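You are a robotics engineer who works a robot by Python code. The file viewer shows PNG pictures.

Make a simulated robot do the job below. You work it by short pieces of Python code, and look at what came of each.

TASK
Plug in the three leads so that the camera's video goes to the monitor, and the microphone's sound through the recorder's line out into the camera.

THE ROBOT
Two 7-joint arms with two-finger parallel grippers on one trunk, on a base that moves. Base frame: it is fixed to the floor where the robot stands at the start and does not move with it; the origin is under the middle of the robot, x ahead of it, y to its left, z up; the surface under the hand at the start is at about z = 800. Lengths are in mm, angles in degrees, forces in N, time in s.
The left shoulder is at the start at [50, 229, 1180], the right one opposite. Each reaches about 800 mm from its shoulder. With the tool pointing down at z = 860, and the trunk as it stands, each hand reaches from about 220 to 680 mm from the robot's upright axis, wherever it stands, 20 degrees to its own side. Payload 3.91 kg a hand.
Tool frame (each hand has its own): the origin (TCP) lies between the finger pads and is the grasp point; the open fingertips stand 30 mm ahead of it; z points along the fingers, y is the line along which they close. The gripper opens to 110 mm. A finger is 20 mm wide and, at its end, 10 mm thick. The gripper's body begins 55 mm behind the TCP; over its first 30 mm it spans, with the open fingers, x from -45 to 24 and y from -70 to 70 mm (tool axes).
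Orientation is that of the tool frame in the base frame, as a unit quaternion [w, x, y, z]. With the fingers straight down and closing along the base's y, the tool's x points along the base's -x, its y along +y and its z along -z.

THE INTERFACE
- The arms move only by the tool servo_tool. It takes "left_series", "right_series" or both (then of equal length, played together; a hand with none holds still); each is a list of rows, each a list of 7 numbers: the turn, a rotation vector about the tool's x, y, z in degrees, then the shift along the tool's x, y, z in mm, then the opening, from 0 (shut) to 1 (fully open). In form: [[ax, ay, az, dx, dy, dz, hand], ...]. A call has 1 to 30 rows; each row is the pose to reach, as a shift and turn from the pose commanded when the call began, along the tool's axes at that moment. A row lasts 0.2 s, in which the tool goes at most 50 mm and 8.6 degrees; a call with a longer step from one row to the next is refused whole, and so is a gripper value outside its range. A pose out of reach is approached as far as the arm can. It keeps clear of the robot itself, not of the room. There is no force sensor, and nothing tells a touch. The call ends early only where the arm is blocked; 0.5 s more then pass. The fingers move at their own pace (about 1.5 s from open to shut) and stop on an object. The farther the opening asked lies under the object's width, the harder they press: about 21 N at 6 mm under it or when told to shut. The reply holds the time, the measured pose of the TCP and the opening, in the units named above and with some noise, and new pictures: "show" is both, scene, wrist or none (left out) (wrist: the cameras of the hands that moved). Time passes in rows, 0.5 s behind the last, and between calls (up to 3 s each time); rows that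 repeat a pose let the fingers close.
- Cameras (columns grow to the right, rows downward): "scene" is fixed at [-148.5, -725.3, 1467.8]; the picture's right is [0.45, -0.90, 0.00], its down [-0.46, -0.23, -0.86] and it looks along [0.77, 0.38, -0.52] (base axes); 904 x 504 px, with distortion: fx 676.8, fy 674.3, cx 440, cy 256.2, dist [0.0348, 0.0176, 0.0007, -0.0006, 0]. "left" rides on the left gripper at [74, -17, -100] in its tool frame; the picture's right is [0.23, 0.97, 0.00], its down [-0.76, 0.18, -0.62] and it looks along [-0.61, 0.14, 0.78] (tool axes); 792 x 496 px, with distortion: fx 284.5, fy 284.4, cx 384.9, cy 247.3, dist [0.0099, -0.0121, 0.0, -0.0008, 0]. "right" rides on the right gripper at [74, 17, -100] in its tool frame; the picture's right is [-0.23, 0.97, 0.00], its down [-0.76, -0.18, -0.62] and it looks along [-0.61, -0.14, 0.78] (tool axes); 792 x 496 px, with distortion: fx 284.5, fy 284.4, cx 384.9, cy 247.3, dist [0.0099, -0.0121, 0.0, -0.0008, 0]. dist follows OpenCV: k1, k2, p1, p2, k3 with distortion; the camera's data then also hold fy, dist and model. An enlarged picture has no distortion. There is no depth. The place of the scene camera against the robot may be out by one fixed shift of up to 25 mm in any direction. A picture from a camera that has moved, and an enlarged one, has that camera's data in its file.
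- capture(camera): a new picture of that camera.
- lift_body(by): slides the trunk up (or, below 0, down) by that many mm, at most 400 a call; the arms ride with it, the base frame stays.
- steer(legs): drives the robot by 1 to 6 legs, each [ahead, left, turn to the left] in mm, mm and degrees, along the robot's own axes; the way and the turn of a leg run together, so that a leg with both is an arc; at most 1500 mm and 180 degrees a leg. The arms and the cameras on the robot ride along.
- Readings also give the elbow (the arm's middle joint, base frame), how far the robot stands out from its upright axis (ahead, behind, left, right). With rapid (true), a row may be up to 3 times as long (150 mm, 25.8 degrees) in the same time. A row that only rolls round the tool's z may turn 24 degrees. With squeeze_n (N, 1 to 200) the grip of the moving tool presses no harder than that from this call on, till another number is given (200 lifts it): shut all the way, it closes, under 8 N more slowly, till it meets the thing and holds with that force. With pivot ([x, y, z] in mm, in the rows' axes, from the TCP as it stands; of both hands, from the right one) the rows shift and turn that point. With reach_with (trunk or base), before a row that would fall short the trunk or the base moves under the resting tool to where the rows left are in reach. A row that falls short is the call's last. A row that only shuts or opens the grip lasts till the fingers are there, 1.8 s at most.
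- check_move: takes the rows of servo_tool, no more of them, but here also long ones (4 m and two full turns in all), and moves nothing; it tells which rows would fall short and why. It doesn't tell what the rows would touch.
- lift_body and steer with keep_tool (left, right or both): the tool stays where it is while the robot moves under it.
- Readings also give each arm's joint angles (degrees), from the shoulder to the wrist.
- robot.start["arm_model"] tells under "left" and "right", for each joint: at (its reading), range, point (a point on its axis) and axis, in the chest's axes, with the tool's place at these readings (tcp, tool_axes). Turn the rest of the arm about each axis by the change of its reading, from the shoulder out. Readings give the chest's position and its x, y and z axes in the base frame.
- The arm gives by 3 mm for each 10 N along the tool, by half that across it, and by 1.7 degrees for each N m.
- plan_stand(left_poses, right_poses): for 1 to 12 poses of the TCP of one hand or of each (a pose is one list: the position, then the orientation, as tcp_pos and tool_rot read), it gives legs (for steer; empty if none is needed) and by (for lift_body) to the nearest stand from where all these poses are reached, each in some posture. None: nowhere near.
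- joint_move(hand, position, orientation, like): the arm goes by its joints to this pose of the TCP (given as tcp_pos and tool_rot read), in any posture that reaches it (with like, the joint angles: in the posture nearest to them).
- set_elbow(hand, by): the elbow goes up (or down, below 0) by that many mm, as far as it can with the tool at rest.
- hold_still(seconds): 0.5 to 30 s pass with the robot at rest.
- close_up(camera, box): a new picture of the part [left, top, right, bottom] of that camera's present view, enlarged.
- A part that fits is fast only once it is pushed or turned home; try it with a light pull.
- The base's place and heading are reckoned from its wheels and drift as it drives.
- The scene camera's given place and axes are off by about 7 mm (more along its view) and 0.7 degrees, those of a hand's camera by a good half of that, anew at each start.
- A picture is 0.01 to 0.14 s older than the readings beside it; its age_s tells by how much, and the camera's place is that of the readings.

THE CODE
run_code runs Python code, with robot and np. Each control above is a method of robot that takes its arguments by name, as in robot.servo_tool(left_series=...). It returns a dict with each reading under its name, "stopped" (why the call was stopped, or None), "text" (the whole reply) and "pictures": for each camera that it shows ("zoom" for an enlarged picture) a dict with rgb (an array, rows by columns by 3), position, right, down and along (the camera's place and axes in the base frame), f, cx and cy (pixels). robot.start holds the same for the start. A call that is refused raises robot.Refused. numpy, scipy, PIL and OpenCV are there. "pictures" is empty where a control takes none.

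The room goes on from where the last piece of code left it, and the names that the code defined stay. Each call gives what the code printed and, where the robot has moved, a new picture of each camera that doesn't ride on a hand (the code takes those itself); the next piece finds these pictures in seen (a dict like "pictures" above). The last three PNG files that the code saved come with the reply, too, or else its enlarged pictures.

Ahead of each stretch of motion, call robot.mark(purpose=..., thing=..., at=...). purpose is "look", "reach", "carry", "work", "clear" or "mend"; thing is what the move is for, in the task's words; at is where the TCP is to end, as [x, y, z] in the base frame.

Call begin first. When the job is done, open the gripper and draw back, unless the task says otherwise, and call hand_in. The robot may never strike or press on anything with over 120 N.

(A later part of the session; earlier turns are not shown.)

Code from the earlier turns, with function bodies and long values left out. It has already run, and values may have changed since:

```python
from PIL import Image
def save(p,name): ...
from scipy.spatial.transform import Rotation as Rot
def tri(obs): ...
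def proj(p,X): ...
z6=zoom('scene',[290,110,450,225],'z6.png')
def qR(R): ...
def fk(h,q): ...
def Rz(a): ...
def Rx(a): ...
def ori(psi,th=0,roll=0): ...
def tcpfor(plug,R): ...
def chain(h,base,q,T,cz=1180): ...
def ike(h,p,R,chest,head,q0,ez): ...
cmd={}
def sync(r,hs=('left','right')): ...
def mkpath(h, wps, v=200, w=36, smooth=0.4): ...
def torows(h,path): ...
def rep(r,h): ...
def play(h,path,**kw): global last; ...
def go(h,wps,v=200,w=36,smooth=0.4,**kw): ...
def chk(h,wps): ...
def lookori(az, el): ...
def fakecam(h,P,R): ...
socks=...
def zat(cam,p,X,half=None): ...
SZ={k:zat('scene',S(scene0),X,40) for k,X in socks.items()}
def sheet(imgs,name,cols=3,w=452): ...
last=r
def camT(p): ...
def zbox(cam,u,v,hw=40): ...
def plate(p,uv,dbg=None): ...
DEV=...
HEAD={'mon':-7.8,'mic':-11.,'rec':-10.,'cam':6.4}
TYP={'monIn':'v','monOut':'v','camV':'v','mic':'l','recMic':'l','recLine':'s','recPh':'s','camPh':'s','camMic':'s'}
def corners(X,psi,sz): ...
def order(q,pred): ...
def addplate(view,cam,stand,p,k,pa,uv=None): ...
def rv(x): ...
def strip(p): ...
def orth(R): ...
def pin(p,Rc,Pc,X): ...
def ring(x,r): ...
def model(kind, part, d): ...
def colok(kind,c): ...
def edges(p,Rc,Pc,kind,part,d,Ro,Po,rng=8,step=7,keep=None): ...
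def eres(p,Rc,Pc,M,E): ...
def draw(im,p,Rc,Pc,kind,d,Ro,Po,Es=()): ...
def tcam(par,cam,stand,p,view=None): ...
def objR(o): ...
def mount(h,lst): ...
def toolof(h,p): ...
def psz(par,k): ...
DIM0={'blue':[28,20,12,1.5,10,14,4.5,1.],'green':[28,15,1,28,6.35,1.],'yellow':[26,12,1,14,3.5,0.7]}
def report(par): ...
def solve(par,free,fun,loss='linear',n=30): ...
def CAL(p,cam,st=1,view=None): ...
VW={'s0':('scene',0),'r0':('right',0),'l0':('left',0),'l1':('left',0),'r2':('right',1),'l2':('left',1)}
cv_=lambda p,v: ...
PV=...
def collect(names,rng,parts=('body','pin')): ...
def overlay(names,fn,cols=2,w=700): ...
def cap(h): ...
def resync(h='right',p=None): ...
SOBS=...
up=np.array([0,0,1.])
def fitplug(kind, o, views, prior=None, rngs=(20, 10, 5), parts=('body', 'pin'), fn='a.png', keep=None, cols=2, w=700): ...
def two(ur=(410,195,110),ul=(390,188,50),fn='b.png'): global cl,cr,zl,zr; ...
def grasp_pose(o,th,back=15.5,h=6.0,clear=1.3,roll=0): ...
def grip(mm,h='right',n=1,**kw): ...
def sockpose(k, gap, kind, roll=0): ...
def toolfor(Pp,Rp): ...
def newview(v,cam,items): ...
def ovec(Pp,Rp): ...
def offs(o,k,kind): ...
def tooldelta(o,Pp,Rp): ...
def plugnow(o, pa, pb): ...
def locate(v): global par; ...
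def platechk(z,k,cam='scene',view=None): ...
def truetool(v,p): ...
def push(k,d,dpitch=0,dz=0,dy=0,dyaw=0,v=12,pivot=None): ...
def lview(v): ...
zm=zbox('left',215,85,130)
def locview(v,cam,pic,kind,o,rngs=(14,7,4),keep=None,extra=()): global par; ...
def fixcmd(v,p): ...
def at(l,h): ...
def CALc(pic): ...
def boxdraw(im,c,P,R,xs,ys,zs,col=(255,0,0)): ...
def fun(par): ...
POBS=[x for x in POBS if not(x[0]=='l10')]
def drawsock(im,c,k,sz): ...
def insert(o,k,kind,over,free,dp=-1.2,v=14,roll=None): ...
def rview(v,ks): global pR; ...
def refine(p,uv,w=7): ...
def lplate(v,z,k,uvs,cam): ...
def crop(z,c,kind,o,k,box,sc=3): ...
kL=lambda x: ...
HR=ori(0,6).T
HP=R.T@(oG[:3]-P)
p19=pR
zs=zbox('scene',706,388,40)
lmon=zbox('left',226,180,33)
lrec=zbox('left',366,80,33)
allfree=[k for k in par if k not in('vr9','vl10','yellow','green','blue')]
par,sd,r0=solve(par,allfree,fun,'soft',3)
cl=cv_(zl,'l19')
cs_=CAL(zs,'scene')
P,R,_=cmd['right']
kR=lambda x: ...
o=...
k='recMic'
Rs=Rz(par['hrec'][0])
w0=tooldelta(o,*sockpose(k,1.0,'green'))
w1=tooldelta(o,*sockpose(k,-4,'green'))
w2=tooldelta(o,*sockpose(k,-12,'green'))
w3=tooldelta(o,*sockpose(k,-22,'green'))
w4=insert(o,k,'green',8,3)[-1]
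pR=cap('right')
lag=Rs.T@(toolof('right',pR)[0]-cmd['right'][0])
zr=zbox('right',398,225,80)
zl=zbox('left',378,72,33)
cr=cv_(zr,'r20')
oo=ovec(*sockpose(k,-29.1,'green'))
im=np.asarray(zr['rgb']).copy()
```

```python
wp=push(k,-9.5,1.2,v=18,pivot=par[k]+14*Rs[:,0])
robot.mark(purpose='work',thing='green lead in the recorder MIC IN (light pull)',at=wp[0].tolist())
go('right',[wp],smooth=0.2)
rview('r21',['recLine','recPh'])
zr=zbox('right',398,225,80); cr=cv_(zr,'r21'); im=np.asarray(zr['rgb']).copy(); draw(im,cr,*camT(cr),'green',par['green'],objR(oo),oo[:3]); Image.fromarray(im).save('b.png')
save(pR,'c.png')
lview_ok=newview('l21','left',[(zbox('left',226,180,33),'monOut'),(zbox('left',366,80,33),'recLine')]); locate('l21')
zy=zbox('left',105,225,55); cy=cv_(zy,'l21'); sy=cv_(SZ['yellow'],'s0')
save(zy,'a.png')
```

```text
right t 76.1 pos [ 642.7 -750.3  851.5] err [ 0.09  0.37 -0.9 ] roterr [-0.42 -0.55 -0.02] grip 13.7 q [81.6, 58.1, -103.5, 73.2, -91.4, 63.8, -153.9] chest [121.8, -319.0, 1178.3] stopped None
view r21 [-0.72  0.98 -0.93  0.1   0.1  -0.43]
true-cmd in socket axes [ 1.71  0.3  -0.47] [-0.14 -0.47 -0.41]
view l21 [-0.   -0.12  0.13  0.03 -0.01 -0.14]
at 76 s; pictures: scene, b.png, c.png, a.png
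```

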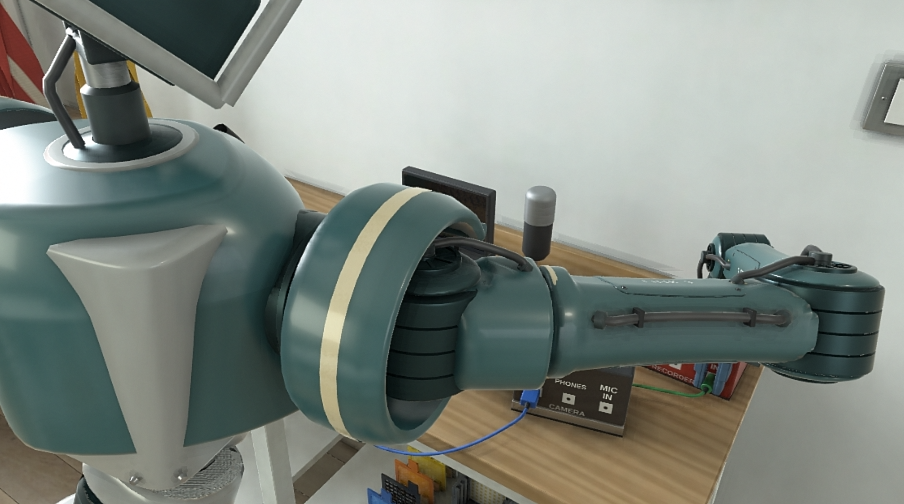

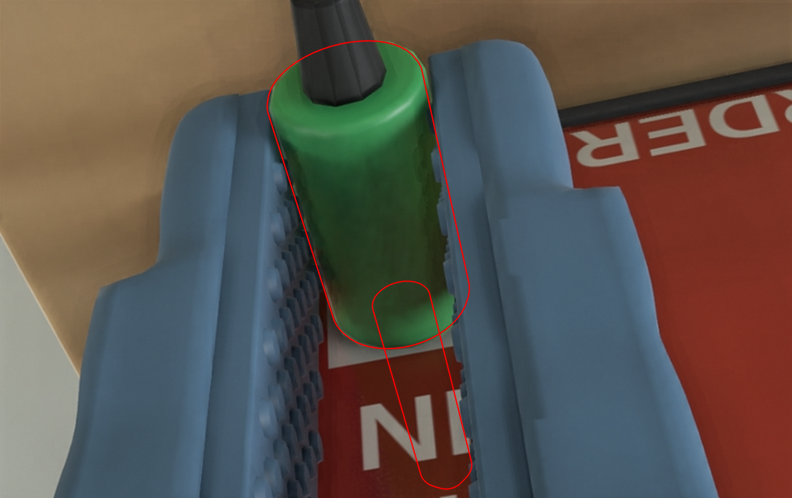

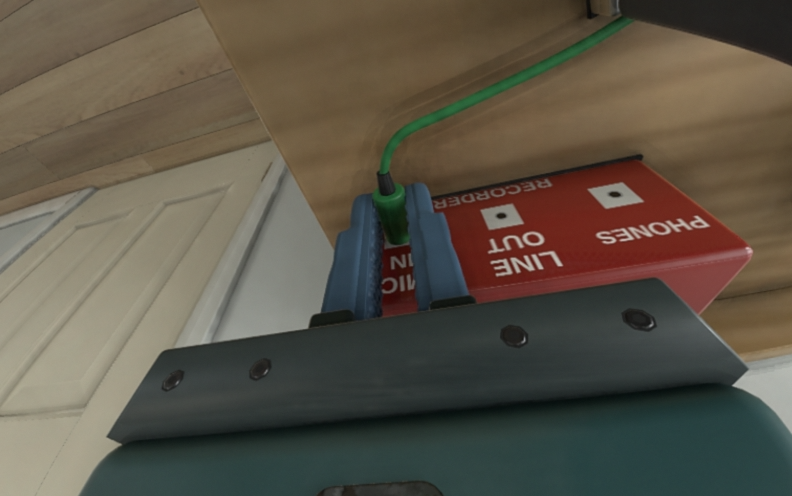

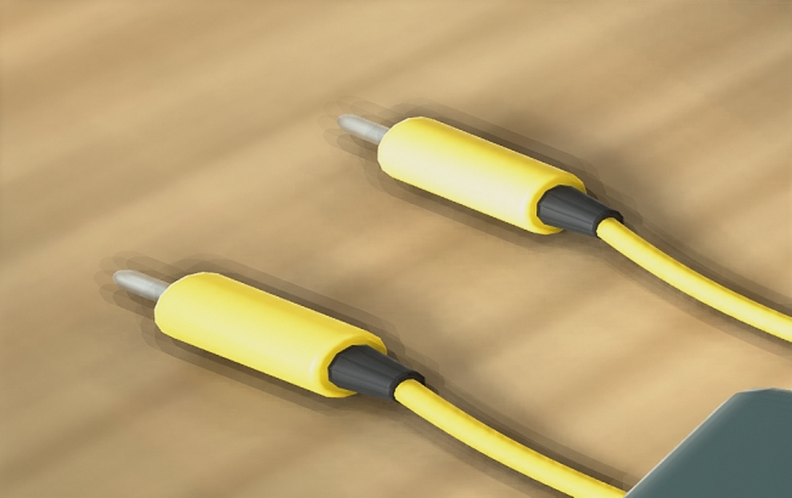

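```python
for n,cs0,cl0,ts,tl in[('Y1',(268,305),(407,388),(411,160),(116,277)),('Y2',(485,354),(608,225),(623,206),(341,121))]:
    a=tri([(sy,cs0),(cy,cl0)]); b=tri([(sy,ts),(cy,tl)]); d=b[0]-a[0]; print(n,a,b,np.linalg.norm(d))
    par[n]=np.r_[a[0]+38*d/np.linalg.norm(d),np.degrees(np.arctan2(d[1],d[0])),0,0]
par['yellow']=np.array([28,12,0.7,13,3.5,0.7]); DIM0['yellow']=[28,12,0.7,13,3.5,0.7]
def colok(kind,c):
    r,g,b=c[...,0],c[...,1],c[...,2]
    if kind=='blue': return (b-r)/(b+1)
    if kind=='green': return (g-np.maximum(r,b))/(g+1)*1.5
    if kind=='yellow': return (g/(r+1)-0.74)*3.0
im=np.asarray(zy['rgb']); print(im[350,260],im[320,220],im[250,250],im[420,250]); im=np.asarray(SZ['yellow']['rgb']); print(im[230,340],im[270,360],im[150,300],im[300,400])
def yedges(c,o,rg,part):
    return edges(c,*camT(c),'yellow',part,par['yellow'],objR(o),o[:3],rg)
q={k:par[k].copy() for k in('Y1','Y2','yellow')}
for rg in(10,6,4):
    Es=[(n,c_,part,edges(c_,*camT(c_),'yellow',part,q['yellow'],objR(q[n]),q[n][:3],rg)) for n in('Y1','Y2') for c_ in(sy,cy) for part in('body','pin')]
    f=lambda q:np.concatenate([(q['yellow']-DIM0['yellow'])/[2,2,.2,2,.1,.2],[q['Y1'][5]*10,q['Y2'][5]*10]]+[eres(c_,*camT(c_),model('yellow',part,q['yellow'])@objR(q[n]).T+q[n][:3],E)/2 for n,c_,part,E in Es if len(E)])
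    q,s_,r0=solve(q,['Y1','Y2','yellow'],f,'soft',8)
print(q,[len(e[3]) for e in Es]); par.update(q)
ims=[]
for c_ in(sy,cy):
    im=np.asarray(c_['rgb']).copy()
    for n in('Y1','Y2'): draw(im,c_,*camT(c_),'yellow',par['yellow'],objR(par[n]),par[n][:3],[e[3] for e in Es if e[0]==n and e[1] is c_])
    ims.append(im)
sheet(ims,'a.png',2,792)
```

```text
Y1 (array([ 746.49, -111.27,  804.11]), array([0.07, 0.07])) (array([ 798.91, -107.23,  803.97]), array([0.03, 0.03])) 52.58265483807534
Y2 (array([ 749.26, -151.59,  804.19]), array([0.15, 0.15])) (array([ 801.18, -147.93,  804.34]), array([0.03, 0.03])) 52.04773462554094
[238 235 160] [237 233 152] [188 160 114] [184 156 107]
[240 213  73] [84 64 40] [176 152 111] [174 148 109]
{'Y1': array([ 783.86, -108.44,  805.27,    2.95,    2.6 ,    0.  ]), 'Y2': array([ 786.83, -148.86,  805.31,    2.27,    2.38,   -0.  ]), 'yellow': array([29.01, 12.  ,  0.67, 13.75,  3.07,  0.73])} [3, 15, 60, 22, 3, 14, 33, 21]
at 76 s; pictures: a.png
```

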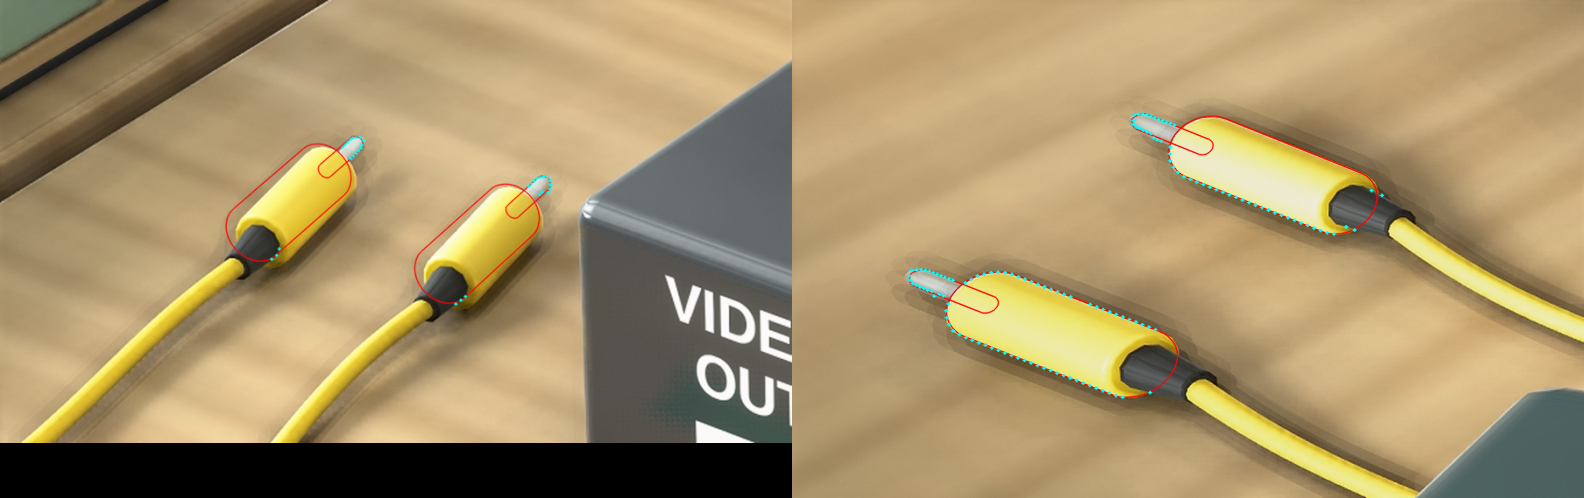

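```python
def colok(kind,c):
    r,g,b=c[...,0],c[...,1],c[...,2]
    if kind=='blue': return (b-r)/(b+1)
    if kind=='green': return (g-np.maximum(r,b))/(g+1)*1.5
    if kind=='yellow': return np.where(b<0.85*r,((g-0.35*b)/(r+1)-0.62)*4.5,0)
par['yellow']=np.array([28,11,0.7,14.3,3.4,0.7])
print('screen top-left',tri([(cv_(zm,'l8'),(8,62)),(cv_(z6,'s0'),(594,266))]))
ZT=par['B1'][2]-10.4; print(ZT)
def segd(a,b,X):
    t=np.clip((X-a)@(b-a)/((b-a)@(b-a)),0,1); return np.linalg.norm(a+t*(b-a)-X)
scr=[np.array([752,-210,z])+s*np.array([-0.139,-0.99,0]) for z in(1013,) for s in range(0,175,10)]
oY=par['Y2'].copy()
for th in(8,12):
  Pg,Rg=grasp_pose(oY,th,back=14.5,h=5.5,clear=1.2)
  for base in[(140,-130,10),(150,-150,10),(150,-110,5),(150,-190,15),(140,-100,10)]:
    ch=np.array([base[0],base[1],1180.]); 
    for ez in(-20,):
        q,e=ike('right',Pg,Rg,ch,base[2],[80,10,-100,60,-100,70,-110],ez); Pj=[Rz(base[2])@x+ch for x in fk('right',q)[2]]
        print(th,base,q.round(0),round(e,1),'forearm',round(min(segd(Pj[4],Pj[5],X) for X in scr)),'wrist',round(min(np.linalg.norm(Pj[5]-X) for X in scr)))
print(robot.plan_stand(right_poses=[list(Pg)+qR(Rg),list(Pg+[-60,0,90])+qR(Rg)])['text'])
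print(last['text'])
```

```text
screen top-left (array([ 755.94, -210.72, 1002.15]), array([0.53, 0.53]))
800.030235828592
8 (140, -130, 10) [  89.    8. -129.   49.  -69.   55. -135.] 0.0 forearm 55 wrist 61
8 (150, -150, 10) [  89.    6. -128.   50.  -71.   55. -132.] 0.0 forearm 54 wrist 61
8 (150, -110, 5) [  89.    3. -131.   47.  -66.   54. -138.] 0.0 forearm 56 wrist 61
8 (150, -190, 15) [  89.    9. -127.   51.  -73.   56. -127.] 0.0 forearm 52 wrist 61
8 (140, -100, 10) [  88.   14. -125.   54.  -75.   55. -134.] 0.0 forearm 55 wrist 61
12 (140, -130, 10) [  88.   11. -125.   55.  -80.   53. -127.] 0.0 forearm 60 wrist 64
12 (150, -150, 10) [  88.    9. -125.   56.  -81.   53. -124.] 0.0 forearm 59 wrist 64
12 (150, -110, 5) [  88.    7. -126.   53.  -78.   52. -130.] 0.0 forearm 61 wrist 64
12 (150, -190, 15) [  88.   11. -124.   57.  -83.   54. -119.] 0.0 forearm 58 wrist 64
12 (140, -100, 10) [  88.   17. -123.   60.  -84.   53. -127.] 0.0 forearm 60 wrist 64
legs: [[0.0, 150.0, 0.0], [0.0, 0.0, 30.0]]
by: -100.0
clock: 76.1
left_tcp_pos: [439.2, -106.1, 1033.3]
left_tool_rot: [0.359, 0.642, -0.467, 0.49]
left_grip_width: 110.1
left_joint angles: [59.3, 99.3, -84.5, 132.9, -9.7, 34.3, -105.5]
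left_elbow: [148.2, 219.0, 1198.1]
right_tcp_pos: [642.7, -750.3, 851.5]
right_tool_rot: [0.051, 0.084, 0.995, -0.007]
right_grip_width: 13.7
right_joint angles: [81.6, 58.1, -103.5, 73.2, -91.4, 63.8, -153.9]
right_elbow: [349.3, -801.8, 1150.7]
right joints allow a turn about the tool's z of: [320.0, -10.0]
trunk travel left (down, up): [-401.0, 102.0]
robot x, y, heading: [124.8, -318.4, 0.1]
stands out: [564.0, 295.0, 600.0, 545.0]
chest position: [121.8, -319.0, 1178.3]
chest axes: [[1.0, -0.002, -0.0004], [0.002, 1.0, 0.0003], [0.0004, -0.0003, 1.0]]
at 76 s; pictures: scene
```

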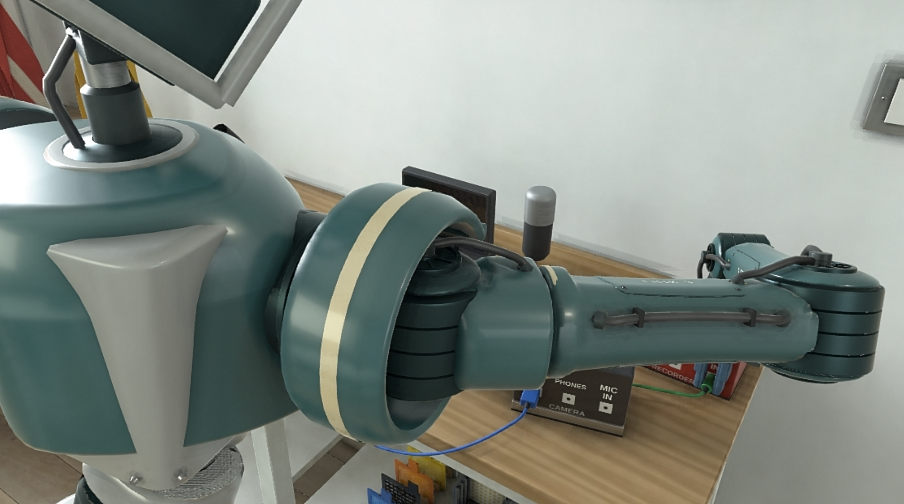

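```python
P,R,_=cmd['right']; f=Rs[:,0]
robot.mark(purpose='clear',thing='green lead in the recorder MIC IN',at=(P-24*R[:,2]).tolist())
play('right',[(P+1.5*f,R,21),(P+1.5*f,R,22),(P+1.5*f-3*R[:,2],R,22),(P-13*R[:,2],R,22),(P-24*R[:,2],R,22)])
robot.mark(purpose='reach',thing='yellow lead, first plug',at=[609,-393,935])
go('right',[((633,-745,910),None,22),((615,-690,965),ori(-9,10),22),((605,-520,965),ori(-8,10),22),((609,-393,935),ori(-7.5,10),22)],v=220)
sc=robot.capture(camera='scene')['pictures']['scene']
zs=zbox('scene',690,368,55); save(zs,'a.png'); platechk(zs,'recLine'); platechk(zbox('scene',590,403,40),'camMic')
ZS_REC=zs
robot.mark(purpose='reach',thing='yellow lead, first plug',at=[640,-140,935])
r=robot.steer(legs=[[39.5,165,10]]); last=r; print(r['text']); sync(r)
pR=cap('right'); save(pR,'b.png'); save(cap('left'),'c.png')
```

```text
right t 77.5 pos [ 639.8 -748.6  875.9] err [-0.64  1.71 -0.4 ] roterr [ 0.05 -0.36  0.  ] grip 21.8 q [84.0, 60.1, -102.6, 76.2, -91.2, 66.9, -153.3] chest [121.3, -317.8, 1179.2] stopped None
right t 80.3 pos [ 606.6 -392.   934.3] err [-2.4  1.  -0.7] roterr [-0.04  0.11  0.13] grip 21.8 q [89.2, 24.7, -99.4, 96.0, -101.7, 78.7, -99.6] chest [121.7, -317.8, 1178.7] stopped None
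recLine plate shift px [ 5.94 -1.39] mm/px 0.19
camMic plate shift px [-0.05 -0.25] mm/px 0.121
clock: 82.5
left_tcp_pos: [425.5, 113.5, 1034.7]
left_tool_rot: [0.317, 0.679, -0.412, 0.519]
left_grip_width: 110.1
left_joint angles: [59.4, 99.3, -84.4, 132.9, -9.7, 34.3, -105.4]
left_elbow: [84.0, 384.1, 1197.5]
right_tcp_pos: [637.5, -141.5, 934.2]
right_tool_rot: [0.086, -0.02, 0.996, 0.001]
right_grip_width: 21.8
right_joint angles: [89.2, 24.9, -99.4, 96.2, -101.7, 78.6, -99.6]
right_elbow: [537.5, -430.1, 1172.8]
trunk travel left (down, up): [-399.0, 104.0]
robot x, y, heading: [150.9, -148.8, 9.5]
stands out: [521.0, 295.0, 600.0, 404.0]
chest position: [147.6, -150.4, 1179.5]
chest axes: [[0.9865, 0.1635, -0.0001], [-0.1635, 0.9865, 0.0004], [0.0002, -0.0003, 1.0]]
at 82 s; pictures: scene, a.png, b.png, c.png
```

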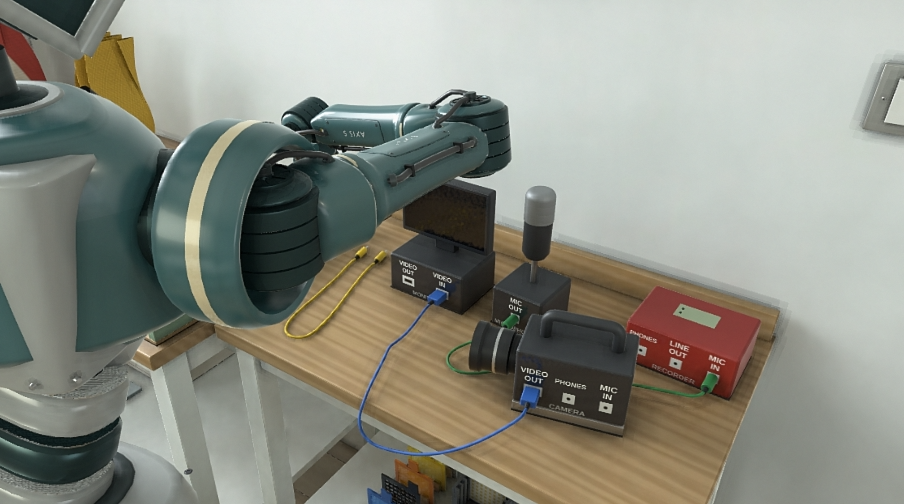

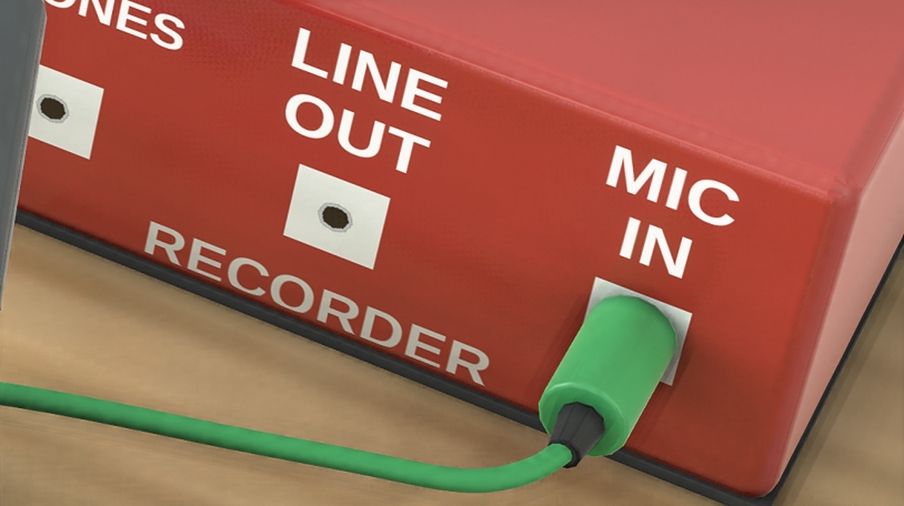

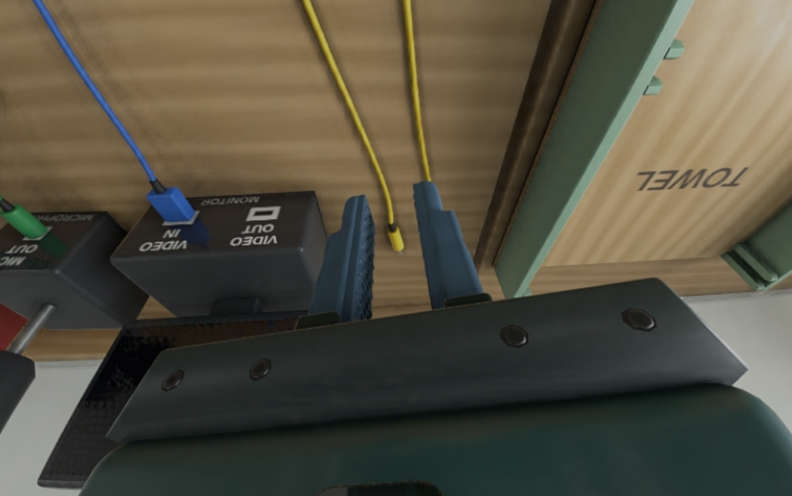

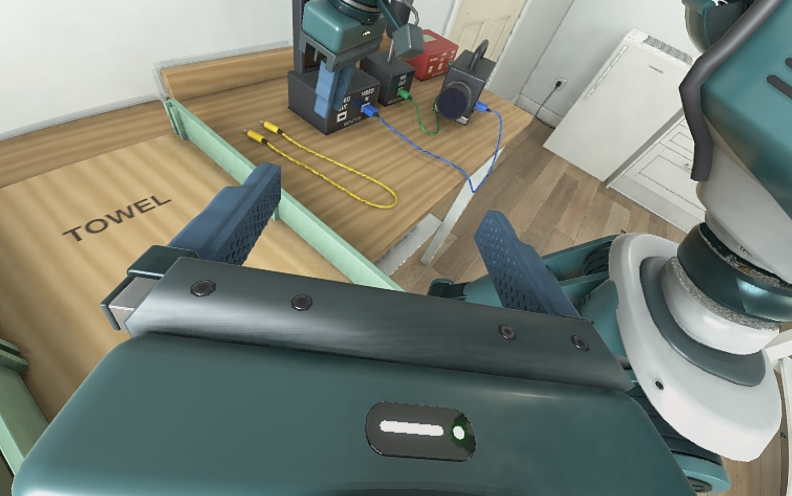

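```python
ST=2; par['st2']=np.zeros(3); p22=pR
ro=zbox('right',263,213,33); lo_=zbox('left',342,117,33); lr=zbox('left',428,67,33)
VW['r22']=('right',2); VW['l22']=('left',2); par['vr22']=np.zeros(6); par['vl22']=np.zeros(6)
addplate('r22','right',2,ro,'monOut',CAL(ro,'right',2),(396,249)); addplate('l22','left',2,lo_,'monOut',CAL(lo_,'left',2),(396,249))
ry=zbox('right',396,232,40); ly=zbox('left',265,134,33); sy2=zbox('scene',371,256,36); so=zbox('scene',409,281,36); platechk(so,'monOut')
par,sd,r0=solve(par,['st2','vr22','vl22'],fun,'soft',3); print(par['st2'],par['vr22'],par['vl22'])
PV['Y2']=[('r22',ry),('l22',ly),('s0',sy2)]; PV['Y1']=[('l22',ly),('s0',sy2)]
DIM0['yellow']=[28,11,0.7,14.3,3.4,0.7]
for n in('Y1','Y2'): par[n][1]-=1.2; par[n][2]=805.5; par[n][4]=0
SO=list(SOBS)
for rg,parts in[(22,('body',)),(10,('body',)),(7,('body','pin')),(4,('body','pin'))]:
    SOBS=collect(['Y1','Y2'],rg,parts)
    par,sd,r0=solve(par,['st2','vr22','vl22','Y1','Y2']+(['yellow'] if rg<20 else []),fun,'soft',4)
for k in['st2','vr22','vl22','Y1','Y2','yellow']: print(k,par[k],sd[k])
overlay(['Y2','Y1'],'a.png',2,792)
```

```text
monOut plate shift px [ 0.75 -0.3 ] mm/px 0.138
[1.16 1.23 0.35] [ 0.08  0.04  0.13  0.   -0.02  0.02] [-0.05 -0.01  0.07 -0.02  0.   -0.01]
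st2 [1.25 1.24 0.32] [0.84 0.81 0.12]
vr22 [ 0.04  0.13  0.03  0.   -0.02 -0.01] [0.63 0.66 0.35 0.08 0.09 0.1 ]
vl22 [-0.02 -0.11 -0.03 -0.04  0.05  0.01] [0.64 0.66 0.64 0.06 0.07 0.08]
Y1 [ 782.77 -108.47  805.96    4.37   -0.63    0.  ] [0.32 0.18 0.21 0.3  0.32 0.1 ]
Y2 [ 785.84 -148.81  805.75    3.99   -0.51   -0.  ] [0.29 0.14 0.17 0.21 0.32 0.1 ]
yellow [28.08 11.83  0.63 13.46  2.63  0.73] [0.41 0.07 0.26 0.47 0.16 0.28]
at 82 s; pictures: a.png
```

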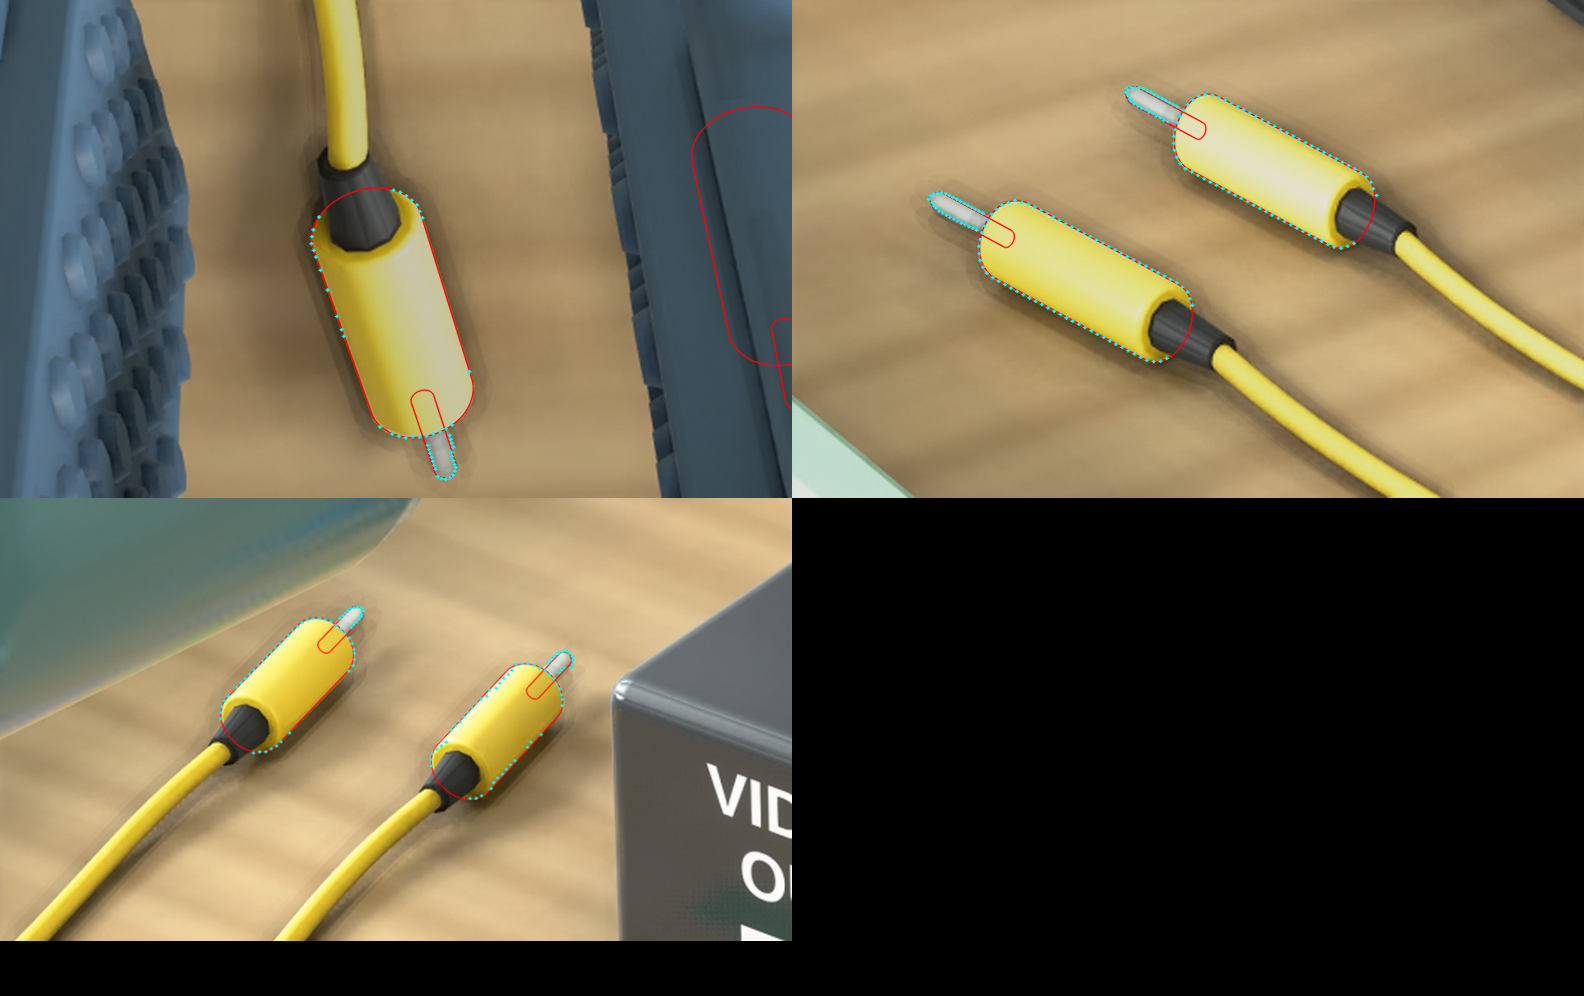

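```python
SOBS=[]
par['yellow']=np.array([28,11.9,0.65,14.0,3.35,0.75])
fixcmd('r22',p22)
oY=par['Y2'].copy(); Pg,Rg=grasp_pose(oY,10,back=15,h=5.9,clear=1.45,roll=-2.5); print(Pg)
wps=[((705,-142,885),ori(4,10,-2.5),21),(Pg+[-8,4,24],Rg,21,110),(Pg+[0,0.5,10],Rg,21,50),(Pg,Rg,21,28)]
chk('right',wps)
robot.mark(purpose='reach',thing='yellow lead, first plug',at=Pg.tolist())
go('right',[(a,b,22,*c) for a,b,_,*c in wps],v=140,smooth=0.3)
pR=cap('right'); save(pR,'a.png'); zr=zbox('right',396,215,90); cr=CALc(zr); zl=zbox('left',272,120,50)
o=fitplug('yellow',oY,[cr],prior=[3,3,.3,5,.5,.01],rngs=(14,8,4),parts=('body',),fn='b.png',cols=1,w=792); save(zl,'c.png')
P,R,_=cmd['right']; print('plug in tool',R.T@(o[:3]-P))
```

```text
true-cmd [ 1.46  2.99 -0.85] [0.12 0.03 0.31]
[ 766.04 -149.01  832.93]
every row is in reach
right t 85.0 pos [ 764.7 -152.1  832.8] err [-1.34 -3.09 -0.13] roterr [-0.1  -0.04 -0.53] grip 21.8 q [78.1, 11.0, -101.1, 51.9, -101.2, 67.8, -128.6] chest [148.2, -149.0, 1178.2] stopped None
fit [ 785.68 -148.65  805.68    4.2    -0.39   -0.  ] sd [0.26 0.08 0.24 0.26 0.46 0.01] rms 0.17 53
plug in tool [-14.59   0.19  30.26]
at 85 s; pictures: scene, a.png, b.png, c.png
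```

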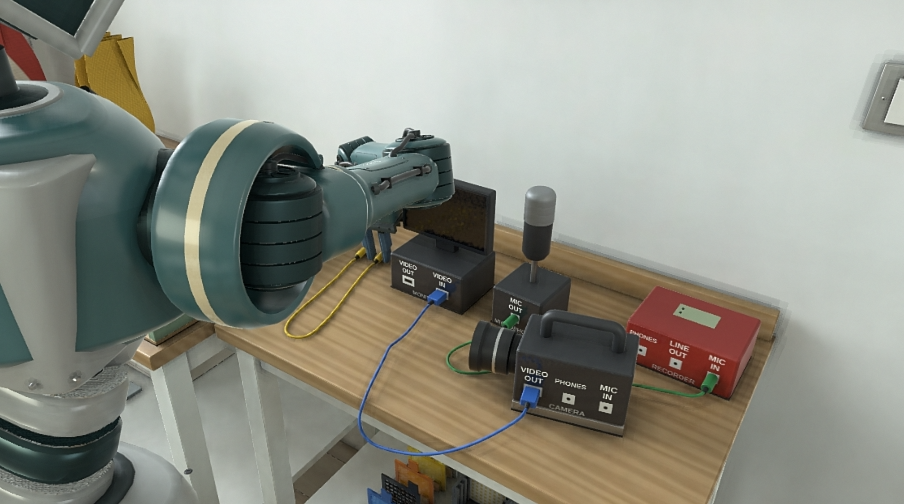

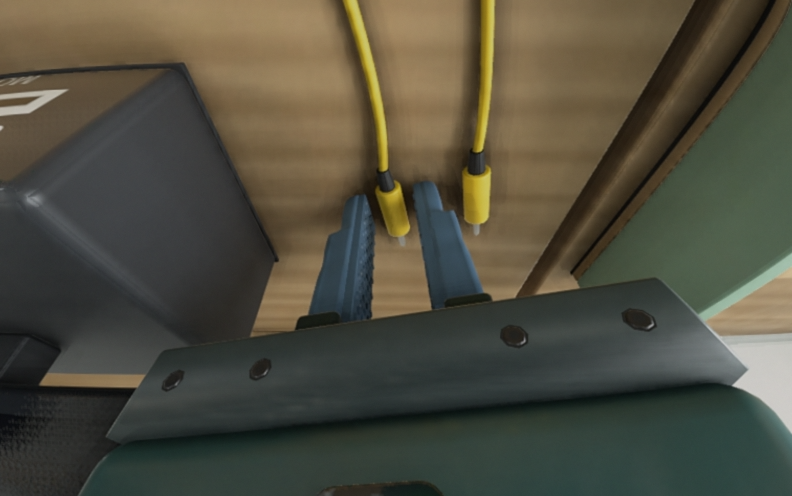

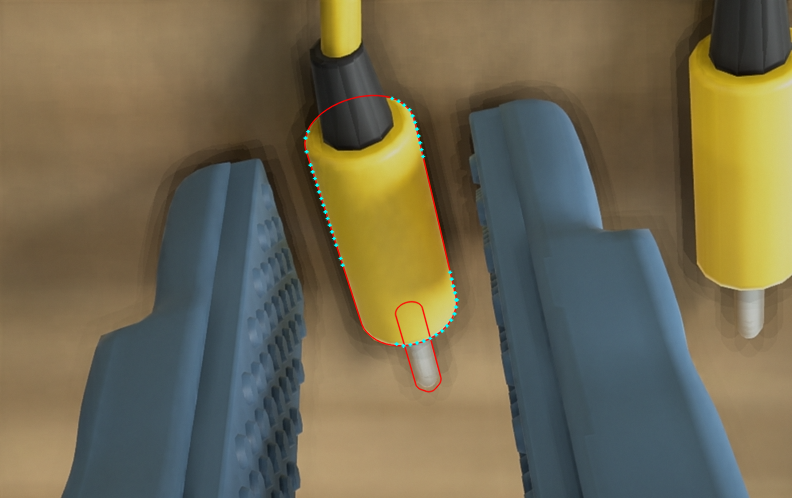

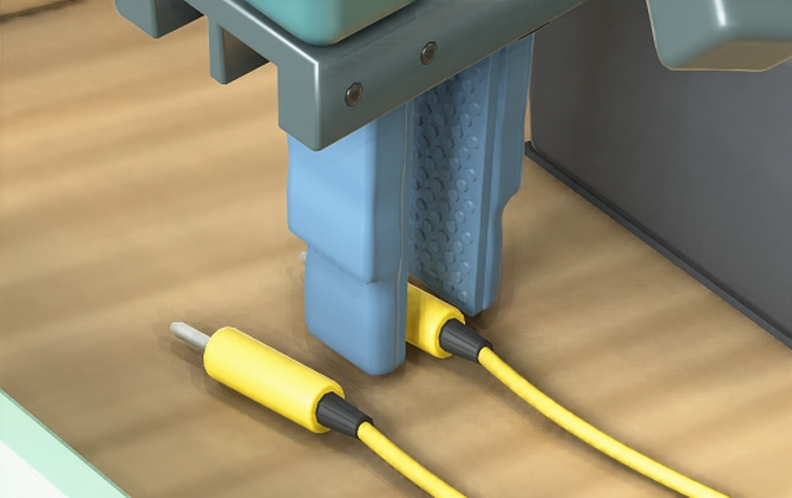

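```python
P,R,_=cmd['right']
robot.mark(purpose='reach',thing='yellow lead, first plug',at=(P-0.4*up).tolist())
play('right',[(P-0.4*up,R,0),(P-0.4*up,R,0)])
P,R,_=cmd['right']; HP=R.T@(o[:3]-P); HP[1]=0; HR=ori(0,10).T; print(HP)
zr=zbox('right',396,215,66); cr=CALc(zr); im=np.asarray(zr['rgb']).copy(); oo=ovec(P+R@HP,R@HR); draw(im,cr,*camT(cr),'yellow',par['yellow'],objR(oo),oo[:3]); Image.fromarray(im).save('a.png')
T2={'camMic':((500,-640,844),ori(6.7,10)),'camMicPre':((475,-643,844),ori(6.7,10)),'line12':((664,-701,828),ori(-10,8,12)),'line20':((664,-701,828),ori(-10,8,20)),'Y1a':((665,-235,806),ori(50,8)),'Y1b':((690,-195,806),ori(40,8))}
for base in[(125,-318,0),(135,-290,3)]:
    print(base)
    for k,(p_,R_) in T2.items():
        q,e=ike('right',tcpfor(p_,R_),R_,np.array([base[0],base[1],1180.]),base[2],[80,40,-100,85,-100,70,-130],-25); print('  %-9s'%k,q.round(0),round(e,1))
```

```text
right t 85.8 pos [ 764.6 -152.1  832.7] err [-1.44 -3.09  0.17] roterr [-0.12 -0.15 -0.3 ] grip 10.6 q [78.1, 11.0, -101.1, 51.9, -101.2, 67.7, -128.8] chest [148.2, -149.0, 1178.2] stopped None
[-14.66   0.    29.87]
(125, -318, 0)
  camMic    [  76.   77. -101.  122. -114.   64. -135.] 0.0
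  camMicPre [  71.   81.  -97.  127. -116.   64. -134.] 0.0
  line12    [  84.   57. -109.   74.  -77.   54. -157.] 0.0
  line20    [  84.   58. -111.   70.  -64.   51. -168.] 0.0
  Y1a       [  80.   -7. -110.   50.  -88.   61. -169.] 7.1
  Y1b       [  76.  -20. -106.   28.  -89.   63. -169.] 11.4
(135, -290, 3)
  camMic    [  34.   86.  -59.  124. -114.   64. -141.] 0.0
  camMicPre [ 117.   92. -144.  128. -115.   61. -140.] 0.0
  line12    [  82.   66. -107.   76.  -78.   54. -161.] 0.0
  line20    [  69.   67.  -89.   72.  -73.   57. -169.] 0.4
  Y1a       [  87.    0. -120.   62.  -80.   54. -166.] 0.0
  Y1b       [  88.  -14. -133.   43.  -60.   53. -167.] 0.0
at 86 s; pictures: scene, a.png
```

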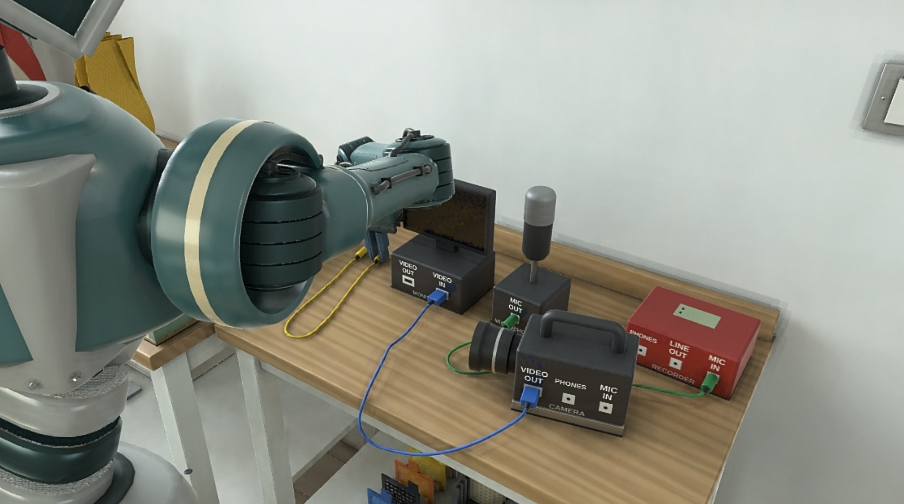

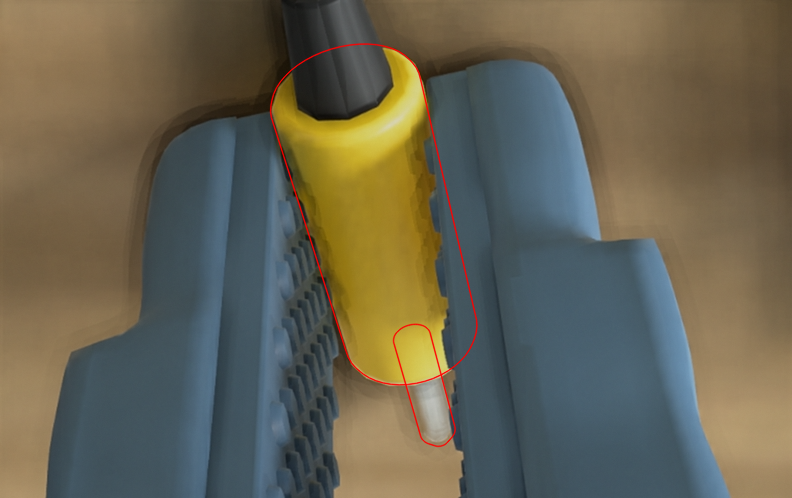

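```python
P,R,_=cmd['right']
wps=[(P+[-12,3,22],None,None,70),((700,-143,885),None,None),((600,-175,945),ori(10,10),None),((508,-254,965),ori(16,10),None)]
chk('right',[(w_[0],R if w_[1] is None else w_[1]) for w_ in wps])
robot.mark(purpose='carry',thing='yellow lead to the camera MIC IN',at=[508,-254,965])
go('right',wps,v=170)
pR=cap('right'); save(pR,'a.png'); save(cap('left'),'c.png')
```

```text
every row is in reach
right t 88.9 pos [ 506.4 -254.4  965.7] err [-1.6 -0.4  0.7] roterr [-0.07 -0.08 -0.55] grip 10.6 q [93.6, 52.0, -100.9, 136.6, -104.4, 81.1, -99.9] chest [148.3, -149.1, 1181.5] stopped None
at 89 s; pictures: scene, a.png, c.png
```

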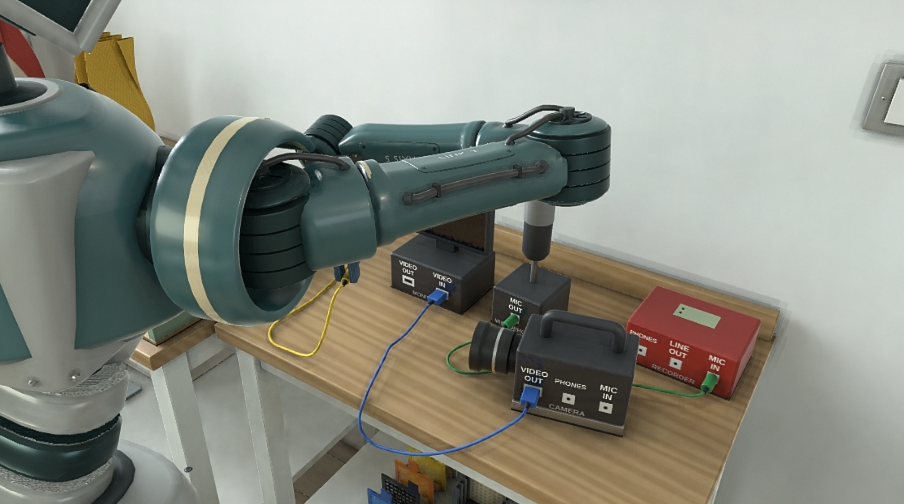

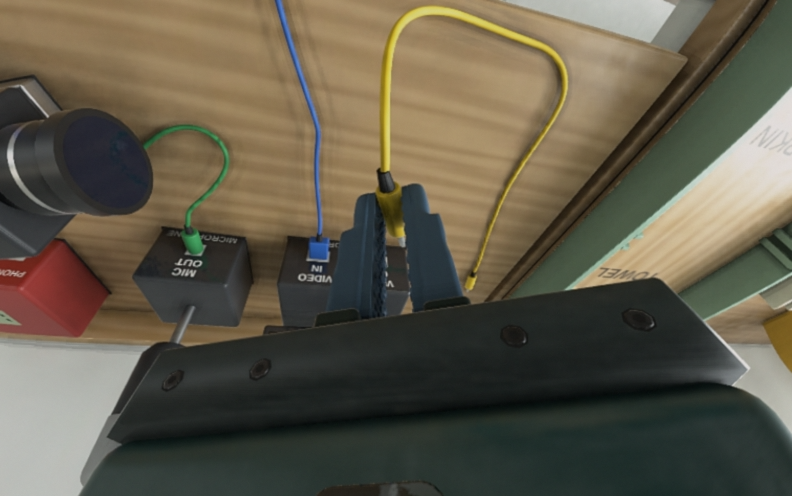

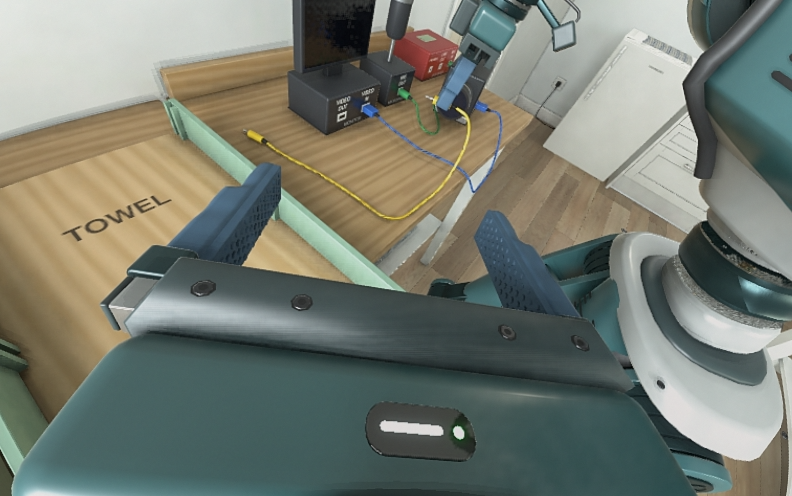

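```python
robot.mark(purpose='carry',thing='yellow lead to the camera MIC IN',at=[460,-480,965])
r=robot.steer(legs=[[-40,-167,-9.7]]); last=r; print(r['text']); sync(r); ST=3; par['st3']=np.zeros(3)
pR=cap('right'); save(pR,'a.png'); pl=cap('left'); save(pl,'c.png')
```

```text
clock: 91.1
left_tcp_pos: [437.5, -105.4, 1034.3]
left_tool_rot: [0.358, 0.643, -0.465, 0.492]
left_grip_width: 110.1
left_joint angles: [59.2, 99.1, -84.8, 132.7, -9.5, 34.2, -106.0]
left_elbow: [146.3, 217.5, 1198.2]
right_tcp_pos: [458.4, -482.8, 965.4]
right_tool_rot: [0.088, -0.053, 0.995, 0.003]
right_grip_width: 10.6
right_joint angles: [93.6, 51.9, -100.9, 136.6, -104.4, 81.1, -99.9]
right_elbow: [375.8, -779.7, 1190.0]
trunk travel left (down, up): [-402.0, 101.0]
robot x, y, heading: [117.6, -321.9, 0.1]
stands out: [388.0, 295.0, 601.0, 523.0]
chest position: [120.9, -319.7, 1181.4]
chest axes: [[1.0, -0.0001, 0.0001], [0.0001, 1.0, -0.0007], [-0.0001, 0.0007, 1.0]]
at 91 s; pictures: scene, a.png, c.png
```

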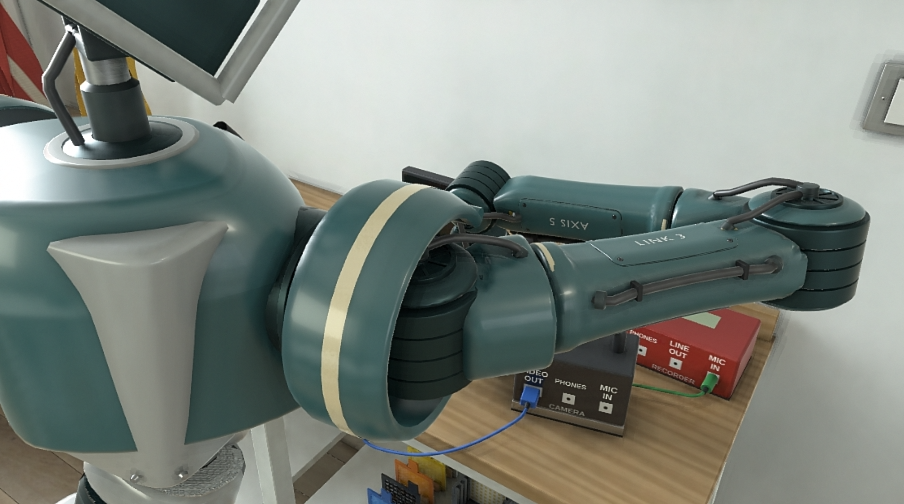

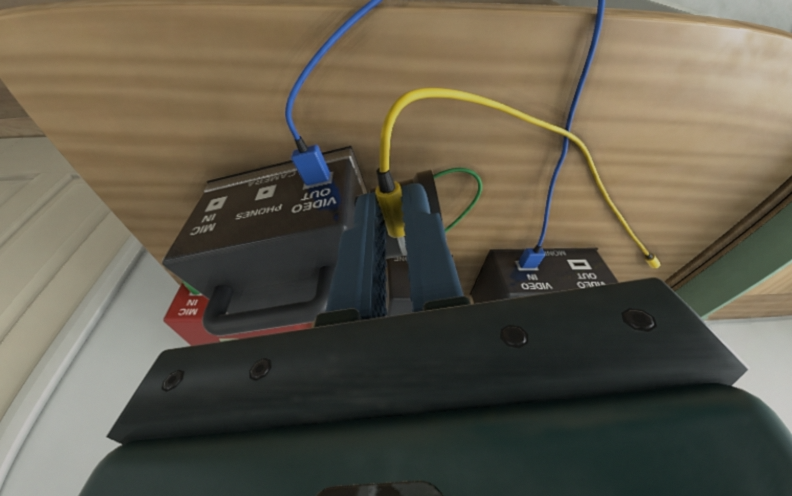

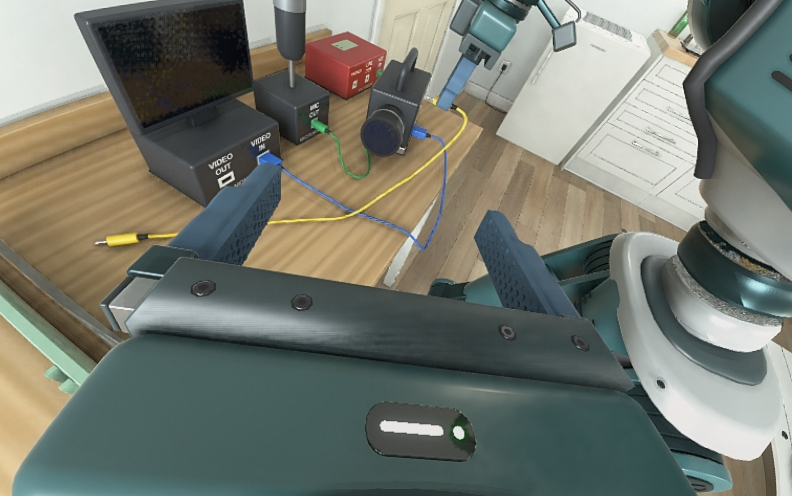

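```python
p23=pR
for k,k0 in[('r2Line','recLine'),('r2Ph','recPh')]: par[k]=par[k0].copy(); DEV[k]='rec2'; TYP[k]='s'; socks[k]=tuple(par[k0])
par['hrec2']=par['hrec'].copy(); HEAD['rec2']=-10.
fun_b=fun
def fun(par):
    d=par['r2Ph']-par['r2Line']; R2=Rz(par['hrec2'][0]); d0=Rz(par['hrec'][0]).T@(par['recPh']-par['recLine'])
    return np.r_[fun_b(par),(R2.T@d-d0)/0.03,(par['r2Line']-par['recLine'])/[3,3,0.03],(par['hrec2']-par['hrec'])/1.5]
def zk(cam,p,k,hw=33): return (zbox(cam,*proj(CAL(p,cam,ST),par[k]),hw),k)
newview('r23','right',[zk('right',p23,k) for k in('camPh','camMic','monOut')])
newview('l23','left',[zk('left',pl,k) for k in('monOut','r2Line','r2Ph')])
zs=zbox('scene',665,360,40); addplate('s0','scene',0,zs,'r2Line',CAL(zs,'scene'))
zl=zbox('left',440,103,33); zr=zbox('right',396,215,66)
par,sd,r0=solve(par,['st3','vr23','vl23','r2Line','r2Ph','hrec2'],fun,'soft',4)
for k in['st3','vr23','vl23','r2Line','hrec2']: print(k,par[k],sd[k])
for view,cam,st,pp,k,q in POBS[-7:]:
    print(view,k,(pin(pp,*tcam(par,cam,st,pp,view),corners(par[k],par['h'+DEV[k]][0],psz(par,k)))-q).ravel().round(1))
fixcmd('r23',p23); P,R,_=cmd['right']; cr=cv_(zr,'r23'); cl=cv_(zl,'l23')
o=fitplug('yellow',ovec(P+R@HP,R@HR)*[1,1,1,1,1,0],[cr,cl],prior=[1.5,1.5,1.5,.7,2,.01],rngs=(14,9,6,4),w=792,keep=[lambda x:x[0]<415 or x[1]>365 or x[1]<120,lambda x:True])
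print(R.T@(o[:3]-P),np.degrees(Rot.from_matrix(R.T@objR(o)@HR.T).as_rotvec()))
```

```text
st3 [1.32 1.71 0.12] [0.64 0.54 0.08]
vr23 [-0.13 -0.31  0.31  0.08 -0.07 -0.01] [0.63 0.53 0.29 0.04 0.07 0.08]
vl23 [ 0.15  0.35  0.08 -0.02 -0.02  0.04] [0.63 0.53 0.61 0.04 0.09 0.07]
r2Line [ 672.07 -703.77  827.61] [0.11 0.06 0.03]
hrec2 [-9.43] [0.15]
r23 camPh [-0.1 -0.   0.1 -0.3 -0.   0.2 -0.1  0.3]
r23 camMic [ 0.  -0.2  0.2 -0.3  0.   0.1 -0.2  0.2]
r23 monOut [-0.2  0.2  0.1  0.1  0.2 -0.1  0.  -0.1]
l23 monOut [ 0.1 -0.2 -0.2  0.2 -0.2  0.1  0.1 -0.1]
l23 r2Line [ 0.1 -0.3  0.  -0.3  0.   0.2  0.   0.2]
l23 r2Ph [-0.  -0.2  0.2 -0.4 -0.2  0.4 -0.   0.3]
s0 r2Line [ 0.2 -0.2 -0.  -0.2 -0.1  0.2 -0.1  0.2]
true-cmd [ 1.94  1.13 -0.37] [ 0.14 -0.03  0.14]
fit [ 480.22 -479.61  937.92    5.81    0.27   -0.  ] sd [0.05 0.04 0.05 0.12 0.25 0.01] rms 0.64 150
[-14.9   -0.08  30.21] [0.01 0.41 0.41]
at 91 s; pictures: a.png
```

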